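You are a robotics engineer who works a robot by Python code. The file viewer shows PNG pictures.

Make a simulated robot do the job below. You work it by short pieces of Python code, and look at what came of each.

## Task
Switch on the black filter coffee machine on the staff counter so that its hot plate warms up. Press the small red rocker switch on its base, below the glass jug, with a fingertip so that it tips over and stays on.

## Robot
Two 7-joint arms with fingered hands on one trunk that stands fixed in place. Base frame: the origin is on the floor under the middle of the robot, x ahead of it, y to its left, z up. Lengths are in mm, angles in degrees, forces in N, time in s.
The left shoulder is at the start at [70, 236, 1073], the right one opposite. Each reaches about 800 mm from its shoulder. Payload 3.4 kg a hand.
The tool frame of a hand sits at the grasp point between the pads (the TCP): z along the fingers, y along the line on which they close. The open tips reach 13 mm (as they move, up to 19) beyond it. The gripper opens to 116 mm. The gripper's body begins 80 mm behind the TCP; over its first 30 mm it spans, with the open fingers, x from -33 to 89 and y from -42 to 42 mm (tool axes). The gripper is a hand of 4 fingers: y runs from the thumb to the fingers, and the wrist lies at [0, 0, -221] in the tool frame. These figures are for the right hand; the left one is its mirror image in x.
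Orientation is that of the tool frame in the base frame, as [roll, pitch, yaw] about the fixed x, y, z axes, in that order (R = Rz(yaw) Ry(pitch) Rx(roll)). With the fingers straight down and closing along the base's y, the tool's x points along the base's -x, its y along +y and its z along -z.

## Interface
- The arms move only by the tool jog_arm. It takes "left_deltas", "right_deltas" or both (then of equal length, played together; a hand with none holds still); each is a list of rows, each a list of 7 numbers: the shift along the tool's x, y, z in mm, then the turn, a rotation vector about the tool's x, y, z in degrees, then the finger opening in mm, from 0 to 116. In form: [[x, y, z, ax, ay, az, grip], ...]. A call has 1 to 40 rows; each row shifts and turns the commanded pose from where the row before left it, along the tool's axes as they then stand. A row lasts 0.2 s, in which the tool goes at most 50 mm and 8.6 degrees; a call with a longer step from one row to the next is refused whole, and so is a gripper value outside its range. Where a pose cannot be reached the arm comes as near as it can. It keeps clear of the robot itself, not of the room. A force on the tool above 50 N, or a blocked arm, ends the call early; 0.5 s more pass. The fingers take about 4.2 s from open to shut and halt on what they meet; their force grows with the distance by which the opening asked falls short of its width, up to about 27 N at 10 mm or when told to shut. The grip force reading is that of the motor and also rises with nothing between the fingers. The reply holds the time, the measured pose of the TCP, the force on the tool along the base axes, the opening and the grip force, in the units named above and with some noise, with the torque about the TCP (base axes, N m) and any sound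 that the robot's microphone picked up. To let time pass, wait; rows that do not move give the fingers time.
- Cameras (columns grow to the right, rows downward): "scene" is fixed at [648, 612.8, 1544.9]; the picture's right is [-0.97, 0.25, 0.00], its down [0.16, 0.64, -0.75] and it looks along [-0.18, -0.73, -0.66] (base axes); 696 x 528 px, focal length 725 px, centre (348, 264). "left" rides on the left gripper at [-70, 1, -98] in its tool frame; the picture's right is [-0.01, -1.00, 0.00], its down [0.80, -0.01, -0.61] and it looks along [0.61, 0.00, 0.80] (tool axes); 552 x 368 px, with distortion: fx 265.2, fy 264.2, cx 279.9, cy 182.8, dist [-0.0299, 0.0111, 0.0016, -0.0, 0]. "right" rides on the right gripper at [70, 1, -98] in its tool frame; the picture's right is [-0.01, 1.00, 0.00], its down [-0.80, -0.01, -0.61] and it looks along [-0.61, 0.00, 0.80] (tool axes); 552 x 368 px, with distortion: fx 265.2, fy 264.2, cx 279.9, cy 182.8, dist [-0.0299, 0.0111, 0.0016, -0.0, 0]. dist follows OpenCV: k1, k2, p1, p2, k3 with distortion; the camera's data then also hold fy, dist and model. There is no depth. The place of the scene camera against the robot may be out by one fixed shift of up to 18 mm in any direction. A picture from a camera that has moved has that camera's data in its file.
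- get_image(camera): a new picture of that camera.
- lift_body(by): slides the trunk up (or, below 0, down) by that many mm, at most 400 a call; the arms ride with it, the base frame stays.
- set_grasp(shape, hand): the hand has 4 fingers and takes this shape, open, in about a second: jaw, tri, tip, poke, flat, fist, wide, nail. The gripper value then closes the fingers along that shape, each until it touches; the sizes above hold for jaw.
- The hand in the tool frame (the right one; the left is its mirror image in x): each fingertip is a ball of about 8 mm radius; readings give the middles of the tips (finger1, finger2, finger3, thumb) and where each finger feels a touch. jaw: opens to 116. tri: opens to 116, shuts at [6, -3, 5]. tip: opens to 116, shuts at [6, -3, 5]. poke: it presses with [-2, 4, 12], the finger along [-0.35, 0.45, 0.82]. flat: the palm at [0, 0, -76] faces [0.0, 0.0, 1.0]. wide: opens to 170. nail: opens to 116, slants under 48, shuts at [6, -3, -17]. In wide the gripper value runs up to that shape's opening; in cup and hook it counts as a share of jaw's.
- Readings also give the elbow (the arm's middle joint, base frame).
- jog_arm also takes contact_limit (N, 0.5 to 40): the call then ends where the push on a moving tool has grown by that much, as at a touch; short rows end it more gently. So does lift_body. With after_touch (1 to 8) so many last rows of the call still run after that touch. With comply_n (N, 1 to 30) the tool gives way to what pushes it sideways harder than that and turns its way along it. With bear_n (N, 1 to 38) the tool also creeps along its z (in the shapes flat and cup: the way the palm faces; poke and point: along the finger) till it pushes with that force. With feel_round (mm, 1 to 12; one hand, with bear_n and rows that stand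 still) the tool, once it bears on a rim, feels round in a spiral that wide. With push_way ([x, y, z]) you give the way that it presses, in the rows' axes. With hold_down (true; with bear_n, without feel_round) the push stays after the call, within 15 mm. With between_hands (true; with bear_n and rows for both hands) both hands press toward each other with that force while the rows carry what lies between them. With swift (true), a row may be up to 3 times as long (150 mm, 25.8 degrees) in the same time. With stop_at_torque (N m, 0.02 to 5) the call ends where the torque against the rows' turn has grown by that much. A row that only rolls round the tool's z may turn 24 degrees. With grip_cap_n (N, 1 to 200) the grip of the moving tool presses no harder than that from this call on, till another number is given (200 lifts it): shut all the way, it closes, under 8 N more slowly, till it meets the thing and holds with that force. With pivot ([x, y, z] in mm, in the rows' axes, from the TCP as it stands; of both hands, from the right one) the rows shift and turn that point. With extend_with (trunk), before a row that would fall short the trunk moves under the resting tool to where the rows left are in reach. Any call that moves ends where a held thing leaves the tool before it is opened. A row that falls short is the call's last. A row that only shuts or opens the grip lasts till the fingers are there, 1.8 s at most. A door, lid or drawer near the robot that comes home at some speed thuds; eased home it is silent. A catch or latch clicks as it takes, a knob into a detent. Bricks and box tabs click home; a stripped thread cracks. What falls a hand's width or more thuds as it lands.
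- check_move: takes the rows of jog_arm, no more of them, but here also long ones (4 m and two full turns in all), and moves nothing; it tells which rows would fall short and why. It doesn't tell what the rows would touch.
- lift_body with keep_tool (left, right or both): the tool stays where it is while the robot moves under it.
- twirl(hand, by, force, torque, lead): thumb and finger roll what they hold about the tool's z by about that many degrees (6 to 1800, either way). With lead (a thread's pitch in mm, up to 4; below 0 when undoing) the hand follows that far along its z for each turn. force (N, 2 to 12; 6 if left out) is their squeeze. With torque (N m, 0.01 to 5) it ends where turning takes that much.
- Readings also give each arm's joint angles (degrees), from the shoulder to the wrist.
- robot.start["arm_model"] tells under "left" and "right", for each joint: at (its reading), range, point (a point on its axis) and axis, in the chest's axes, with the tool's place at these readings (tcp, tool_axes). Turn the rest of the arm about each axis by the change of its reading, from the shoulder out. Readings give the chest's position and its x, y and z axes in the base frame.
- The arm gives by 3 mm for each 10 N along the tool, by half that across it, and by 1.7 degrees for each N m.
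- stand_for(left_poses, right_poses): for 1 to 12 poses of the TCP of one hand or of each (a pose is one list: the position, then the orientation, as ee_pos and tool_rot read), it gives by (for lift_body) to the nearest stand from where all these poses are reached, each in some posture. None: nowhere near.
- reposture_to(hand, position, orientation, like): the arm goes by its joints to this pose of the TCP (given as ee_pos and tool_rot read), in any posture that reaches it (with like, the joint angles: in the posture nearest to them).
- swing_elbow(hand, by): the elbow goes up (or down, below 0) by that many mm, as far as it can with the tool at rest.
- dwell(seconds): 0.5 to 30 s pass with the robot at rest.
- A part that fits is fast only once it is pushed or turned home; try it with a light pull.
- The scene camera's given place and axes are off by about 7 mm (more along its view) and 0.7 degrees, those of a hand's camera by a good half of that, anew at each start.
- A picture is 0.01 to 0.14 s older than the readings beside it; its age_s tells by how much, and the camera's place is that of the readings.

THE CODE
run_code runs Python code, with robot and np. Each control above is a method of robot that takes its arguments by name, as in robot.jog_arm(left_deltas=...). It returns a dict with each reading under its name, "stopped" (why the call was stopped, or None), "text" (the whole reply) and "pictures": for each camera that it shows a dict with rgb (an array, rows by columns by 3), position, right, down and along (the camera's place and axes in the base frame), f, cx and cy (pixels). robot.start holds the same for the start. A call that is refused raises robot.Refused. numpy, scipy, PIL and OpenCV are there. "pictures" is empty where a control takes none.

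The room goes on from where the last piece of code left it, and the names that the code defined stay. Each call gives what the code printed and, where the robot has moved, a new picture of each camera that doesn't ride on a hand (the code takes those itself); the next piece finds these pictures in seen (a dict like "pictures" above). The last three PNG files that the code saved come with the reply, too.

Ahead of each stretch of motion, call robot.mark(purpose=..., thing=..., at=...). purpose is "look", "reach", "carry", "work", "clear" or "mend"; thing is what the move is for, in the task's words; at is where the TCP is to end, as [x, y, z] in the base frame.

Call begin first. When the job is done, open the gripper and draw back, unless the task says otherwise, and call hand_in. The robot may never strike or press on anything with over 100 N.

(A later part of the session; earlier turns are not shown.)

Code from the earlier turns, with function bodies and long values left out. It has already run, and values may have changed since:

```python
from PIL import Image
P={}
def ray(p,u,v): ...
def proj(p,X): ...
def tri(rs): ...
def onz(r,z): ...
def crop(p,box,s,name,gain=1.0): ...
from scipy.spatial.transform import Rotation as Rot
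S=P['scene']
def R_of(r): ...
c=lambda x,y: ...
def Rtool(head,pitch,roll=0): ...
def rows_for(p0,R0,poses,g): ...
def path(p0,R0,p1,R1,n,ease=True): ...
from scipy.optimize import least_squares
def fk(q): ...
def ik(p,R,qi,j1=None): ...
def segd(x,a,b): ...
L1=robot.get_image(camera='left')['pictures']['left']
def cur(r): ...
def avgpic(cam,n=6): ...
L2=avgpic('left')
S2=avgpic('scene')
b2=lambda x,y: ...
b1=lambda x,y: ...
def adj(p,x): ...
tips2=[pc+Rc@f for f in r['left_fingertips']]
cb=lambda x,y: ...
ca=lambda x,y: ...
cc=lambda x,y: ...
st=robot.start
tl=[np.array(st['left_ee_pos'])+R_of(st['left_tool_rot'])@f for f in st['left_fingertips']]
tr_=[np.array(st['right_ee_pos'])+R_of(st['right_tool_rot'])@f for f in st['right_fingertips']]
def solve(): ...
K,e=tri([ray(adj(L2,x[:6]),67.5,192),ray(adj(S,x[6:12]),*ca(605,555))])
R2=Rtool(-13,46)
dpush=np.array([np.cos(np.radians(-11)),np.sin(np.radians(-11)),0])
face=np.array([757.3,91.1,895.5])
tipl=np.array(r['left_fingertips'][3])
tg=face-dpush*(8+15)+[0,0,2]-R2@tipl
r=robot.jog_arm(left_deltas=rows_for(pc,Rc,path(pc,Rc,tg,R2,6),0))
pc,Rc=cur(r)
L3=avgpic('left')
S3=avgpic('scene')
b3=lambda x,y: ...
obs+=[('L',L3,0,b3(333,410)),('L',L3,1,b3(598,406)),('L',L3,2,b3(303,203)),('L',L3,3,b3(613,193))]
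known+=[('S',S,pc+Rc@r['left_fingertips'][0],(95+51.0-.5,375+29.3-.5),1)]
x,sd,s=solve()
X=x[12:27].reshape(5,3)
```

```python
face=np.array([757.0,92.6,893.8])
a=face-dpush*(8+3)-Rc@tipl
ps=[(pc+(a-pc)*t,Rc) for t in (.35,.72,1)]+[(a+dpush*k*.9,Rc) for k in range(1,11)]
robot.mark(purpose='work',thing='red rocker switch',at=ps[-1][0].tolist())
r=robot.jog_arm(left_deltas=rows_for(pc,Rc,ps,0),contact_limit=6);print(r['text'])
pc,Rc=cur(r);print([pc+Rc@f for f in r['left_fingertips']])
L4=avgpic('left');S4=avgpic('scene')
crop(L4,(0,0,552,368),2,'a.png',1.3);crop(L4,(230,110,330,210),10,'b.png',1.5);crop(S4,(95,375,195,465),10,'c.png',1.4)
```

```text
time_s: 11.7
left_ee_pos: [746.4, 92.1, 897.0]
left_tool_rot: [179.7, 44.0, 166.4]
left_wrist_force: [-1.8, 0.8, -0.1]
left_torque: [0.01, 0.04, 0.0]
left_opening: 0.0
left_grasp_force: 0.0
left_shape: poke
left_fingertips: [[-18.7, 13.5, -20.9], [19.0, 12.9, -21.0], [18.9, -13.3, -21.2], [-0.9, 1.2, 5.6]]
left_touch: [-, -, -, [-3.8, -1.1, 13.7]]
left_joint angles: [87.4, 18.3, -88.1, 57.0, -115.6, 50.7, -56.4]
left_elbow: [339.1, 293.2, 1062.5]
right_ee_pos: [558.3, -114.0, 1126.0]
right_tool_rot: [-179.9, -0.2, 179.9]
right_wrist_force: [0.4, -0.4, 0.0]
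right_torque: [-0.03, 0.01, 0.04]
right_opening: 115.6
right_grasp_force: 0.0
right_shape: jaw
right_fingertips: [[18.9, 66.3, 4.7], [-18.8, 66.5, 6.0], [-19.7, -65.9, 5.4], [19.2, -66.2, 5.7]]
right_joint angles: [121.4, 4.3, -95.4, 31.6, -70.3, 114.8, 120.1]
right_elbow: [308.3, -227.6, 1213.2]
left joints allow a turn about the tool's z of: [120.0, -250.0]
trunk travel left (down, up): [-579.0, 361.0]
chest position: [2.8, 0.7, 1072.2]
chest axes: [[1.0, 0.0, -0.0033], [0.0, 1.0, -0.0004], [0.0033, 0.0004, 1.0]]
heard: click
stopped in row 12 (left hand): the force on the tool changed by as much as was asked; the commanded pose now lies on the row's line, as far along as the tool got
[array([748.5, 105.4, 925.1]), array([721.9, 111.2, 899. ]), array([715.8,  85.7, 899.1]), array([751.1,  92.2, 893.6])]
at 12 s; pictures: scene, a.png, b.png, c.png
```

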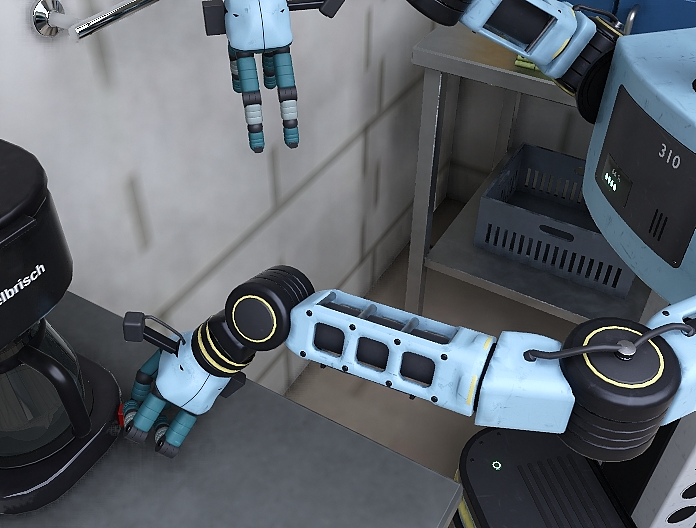

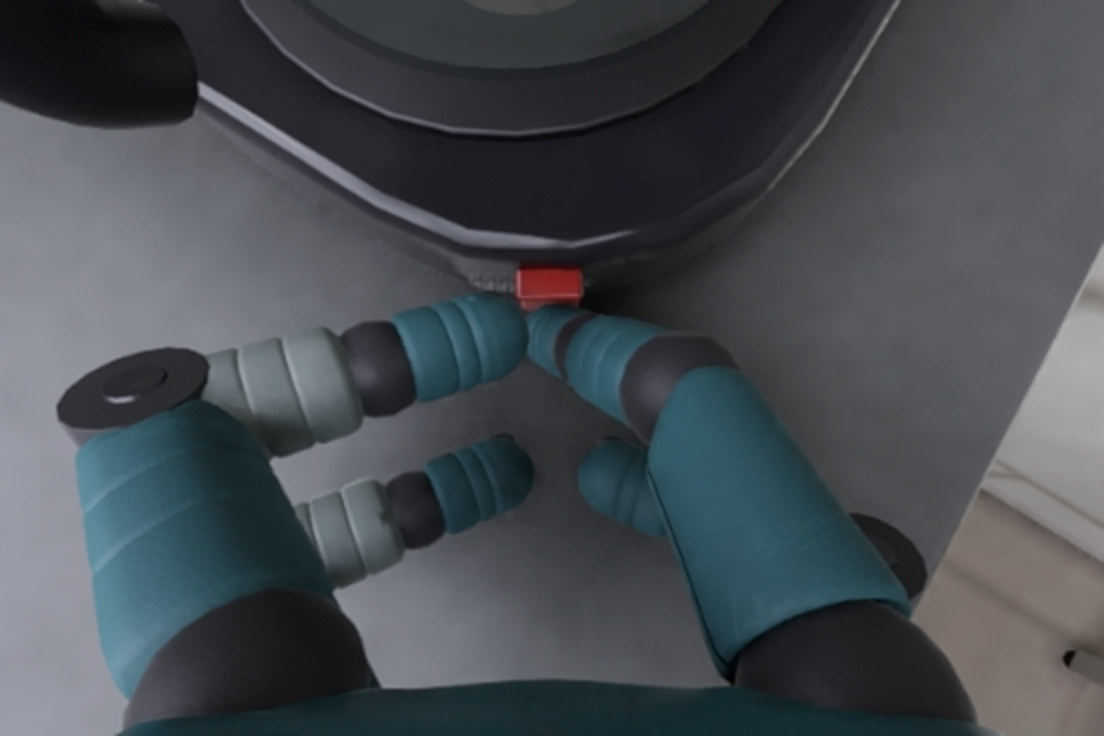

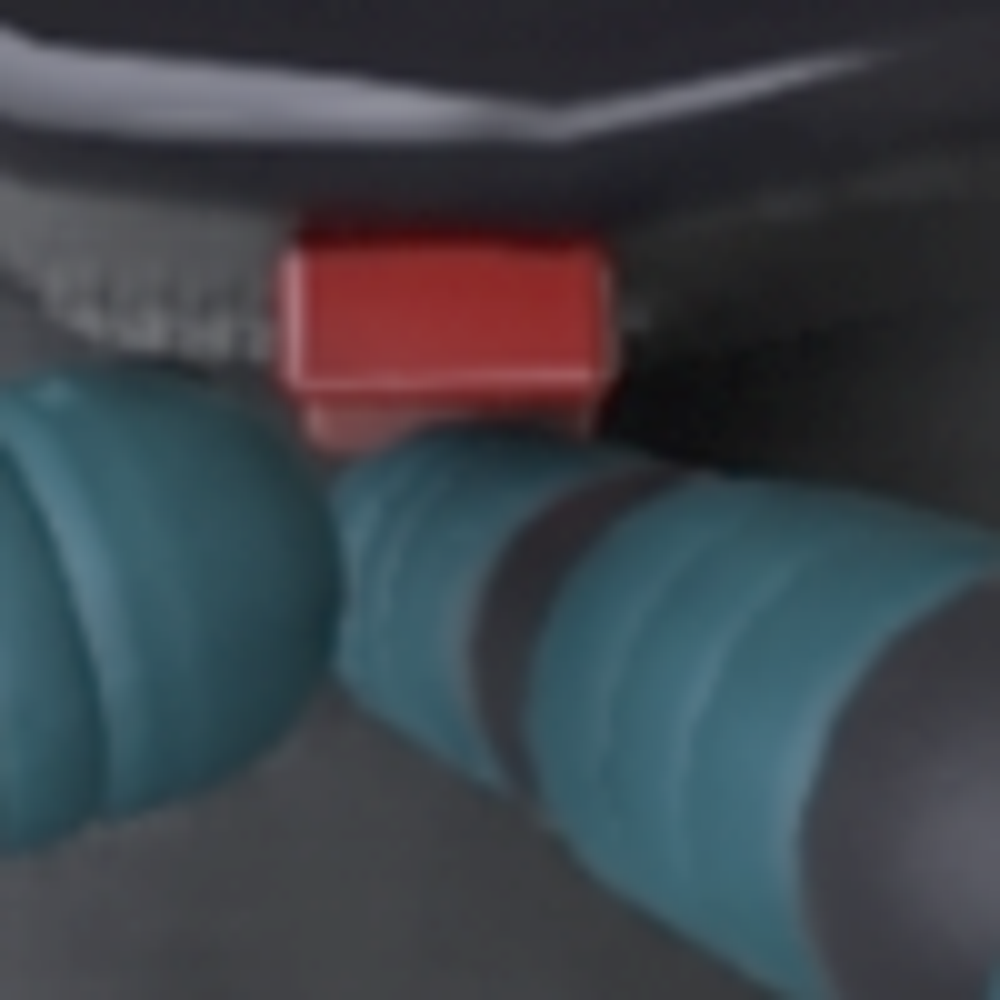

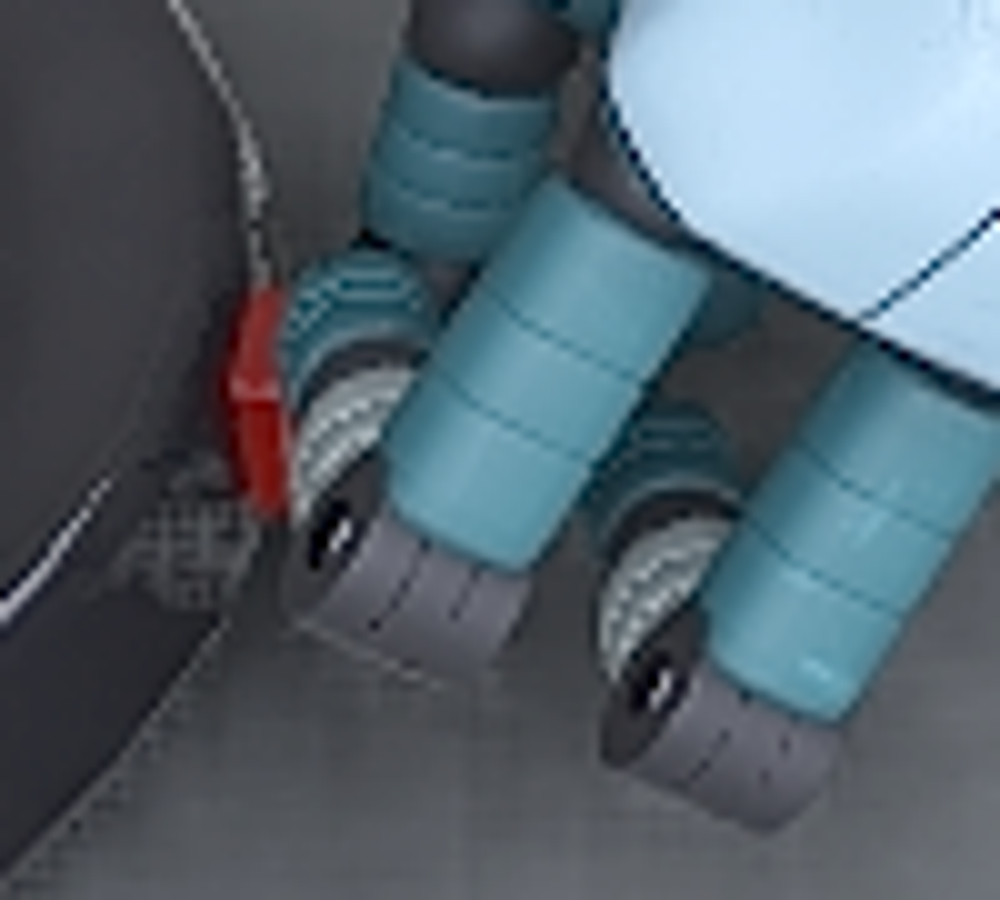

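```python
offs=[(5,0),(16,2),(36,13),(64,33),(92,55),(112,71),(120,78)]
ps=[(pc-dpush*b+[0,0,u],Rc) for b,u in offs]
rows=rows_for(pc,Rc,ps,0)
for row in rows[3:]: row[6]=116
robot.mark(purpose='clear',thing='red rocker switch',at=ps[-1][0].tolist())
r=robot.jog_arm(left_deltas=rows);print(r['text'])
L5=avgpic('left');S5=avgpic('scene')
crop(L5,(0,0,552,368),2,'a.png',1.3)
im=Image.new('RGB',(1280,640))
for i,p in enumerate((S2,S5)): im.paste(Image.fromarray(p['rgb']).crop((105,395,145,435)).resize((640,640),Image.BICUBIC),(640*i,0))
im.save('b.png')
```

```text
time_s: 13.6
left_ee_pos: [627.9, 117.9, 974.5]
left_tool_rot: [179.7, 44.0, 166.6]
left_wrist_force: [-0.2, -0.6, -0.7]
left_torque: [0.01, 0.0, 0.02]
left_opening: 0.0
left_grasp_force: 0.0
left_shape: poke
left_fingertips: [[-18.7, 13.5, -20.9], [19.0, 12.9, -21.0], [18.9, -13.3, -21.2], [-0.4, -0.1, 6.2]]
left_joint angles: [95.2, 41.1, -85.4, 99.2, -117.7, 66.7, -39.9]
left_elbow: [295.8, 393.7, 1094.8]
right_ee_pos: [558.4, -113.8, 1126.0]
right_tool_rot: [-179.9, -0.2, 179.9]
right_wrist_force: [0.3, -0.3, 0.1]
right_torque: [0.0, -0.03, -0.01]
right_opening: 115.6
right_grasp_force: 0.0
right_shape: jaw
right_fingertips: [[18.9, 66.3, 4.7], [-18.8, 66.5, 6.0], [-19.7, -65.9, 5.4], [19.2, -66.2, 5.7]]
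right_joint angles: [121.4, 4.3, -95.4, 31.5, -70.3, 114.8, 120.1]
right_elbow: [308.3, -227.6, 1213.2]
left joints allow a turn about the tool's z of: [140.0, -250.0]
trunk travel left (down, up): [-579.0, 361.0]
chest position: [2.8, 0.9, 1072.2]
chest axes: [[1.0, 0.0, -0.0034], [0.0, 1.0, -0.0005], [0.0034, 0.0005, 1.0]]
at 14 s; pictures: scene, a.png, b.png
```

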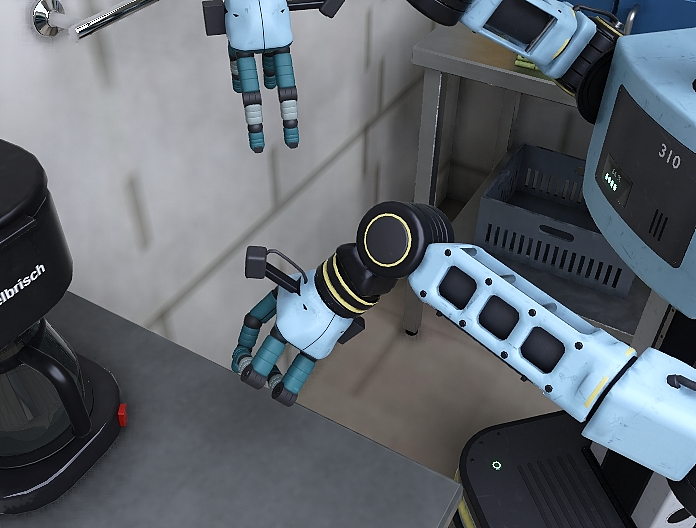

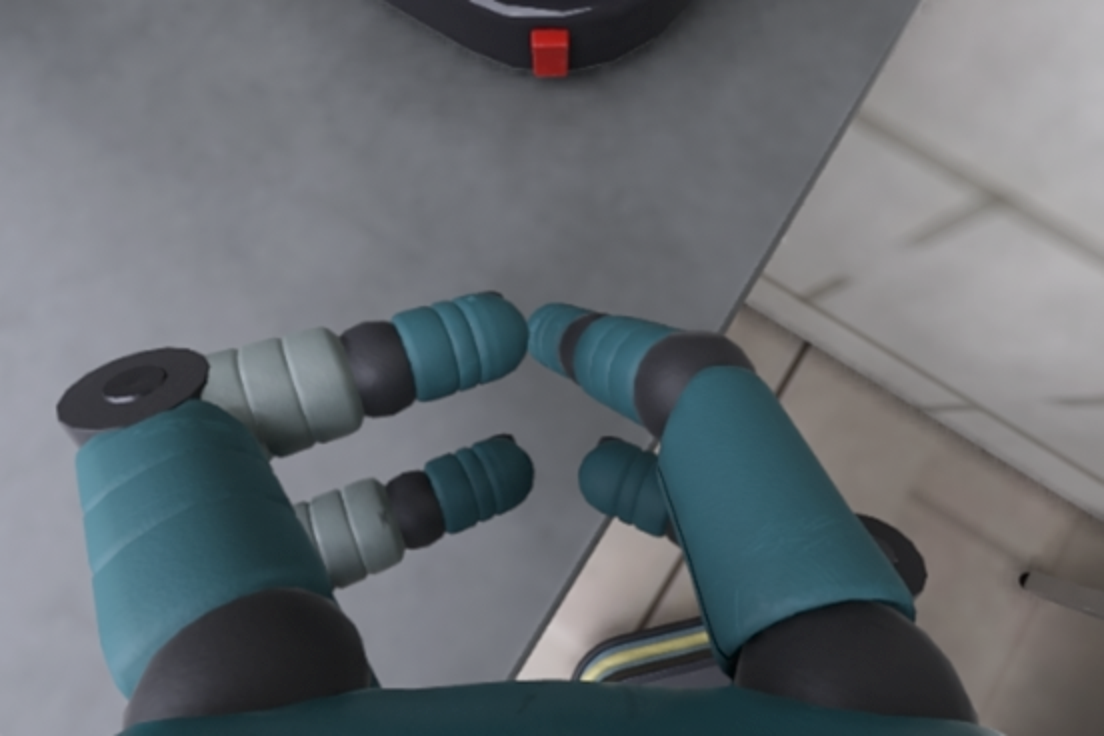

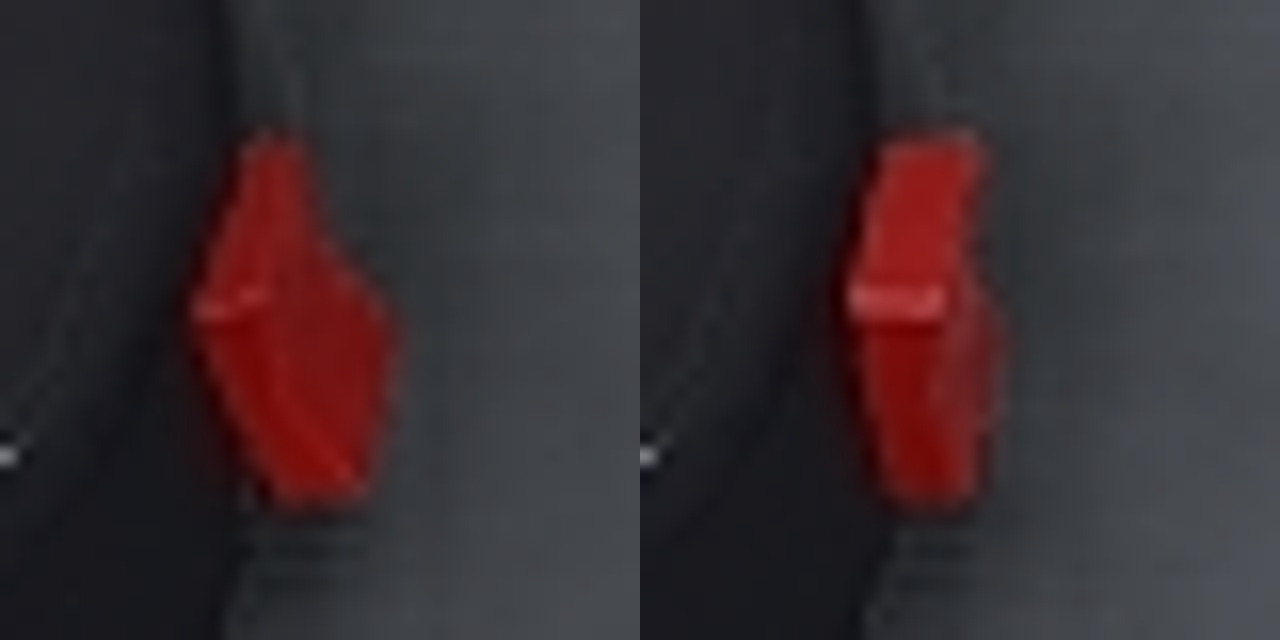

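```python
robot.mark(purpose='clear',thing='red rocker switch',at=list(r['left_ee_pos']))
r=robot.set_grasp(shape='jaw',hand='left');print(r['text'][:400], 'heard' in r['text'])
S6=avgpic('scene')
im=Image.new('RGB',(1280,640))
for i,p in enumerate((S2,S6)): im.paste(Image.fromarray(p['rgb']).crop((70,375,150,455)).resize((640,640),Image.BICUBIC),(640*i,0))
im.save('b.png')
```

```text
time_s: 14.5
left_ee_pos: [627.6, 117.7, 974.9]
left_tool_rot: [179.7, 44.0, 166.5]
left_wrist_force: [1.0, -0.5, 0.1]
left_torque: [0.0, 0.02, -0.01]
left_opening: 113.7
left_grasp_force: 0.1
left_shape: jaw
left_fingertips: [[-19.2, 63.0, 5.1], [19.0, 62.6, 5.3], [19.1, -63.2, 4.9], [-16.6, -64.1, 5.0]]
left_joint angles: [95.2, 41.1, -85.4, 99.2, -117.6, 66.8, -40.0]
left_elbow: [294.1, 394.6,  False
at 15 s; pictures: scene, b.png
```

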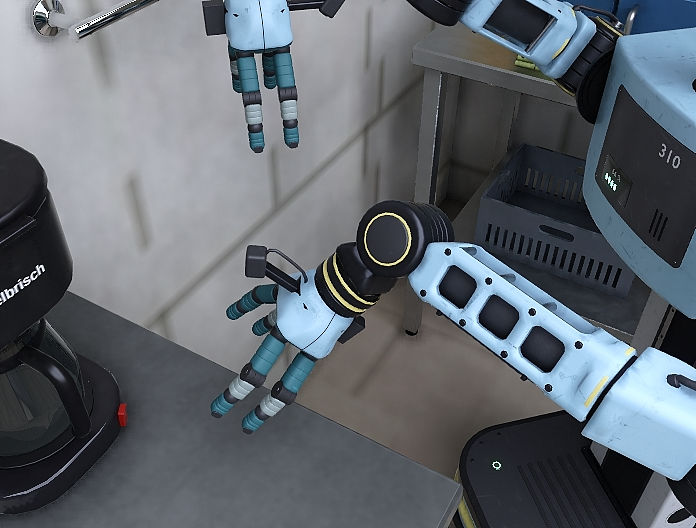

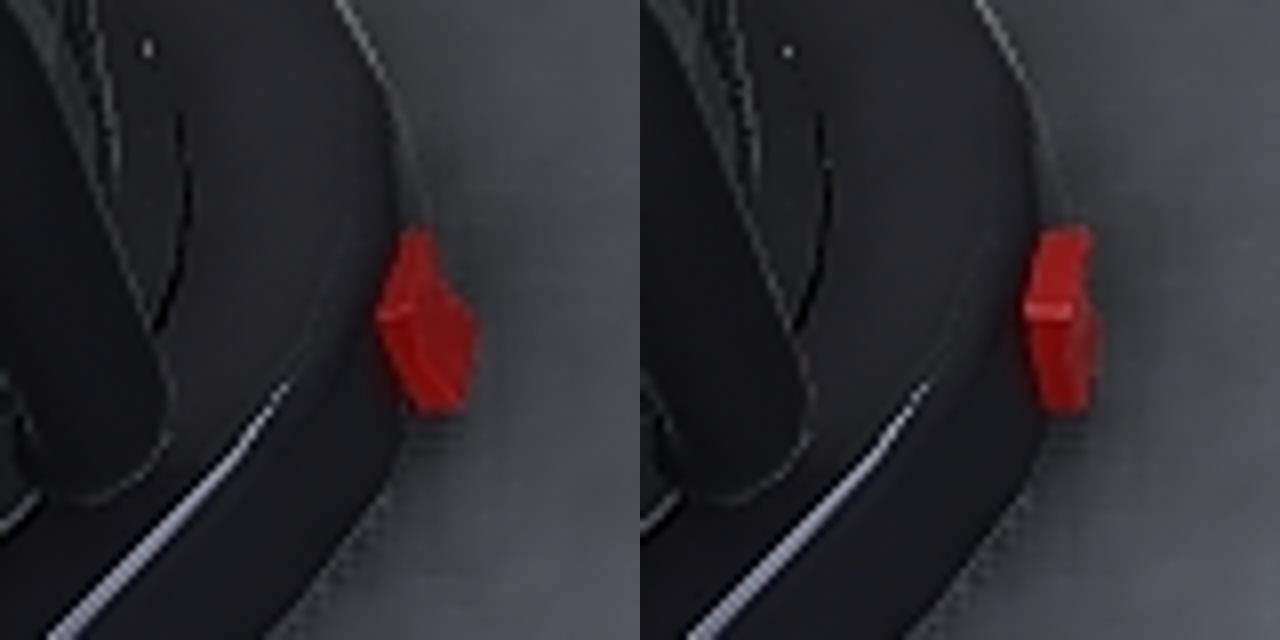

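Request:
hand_in()

```text
Handed in.
```

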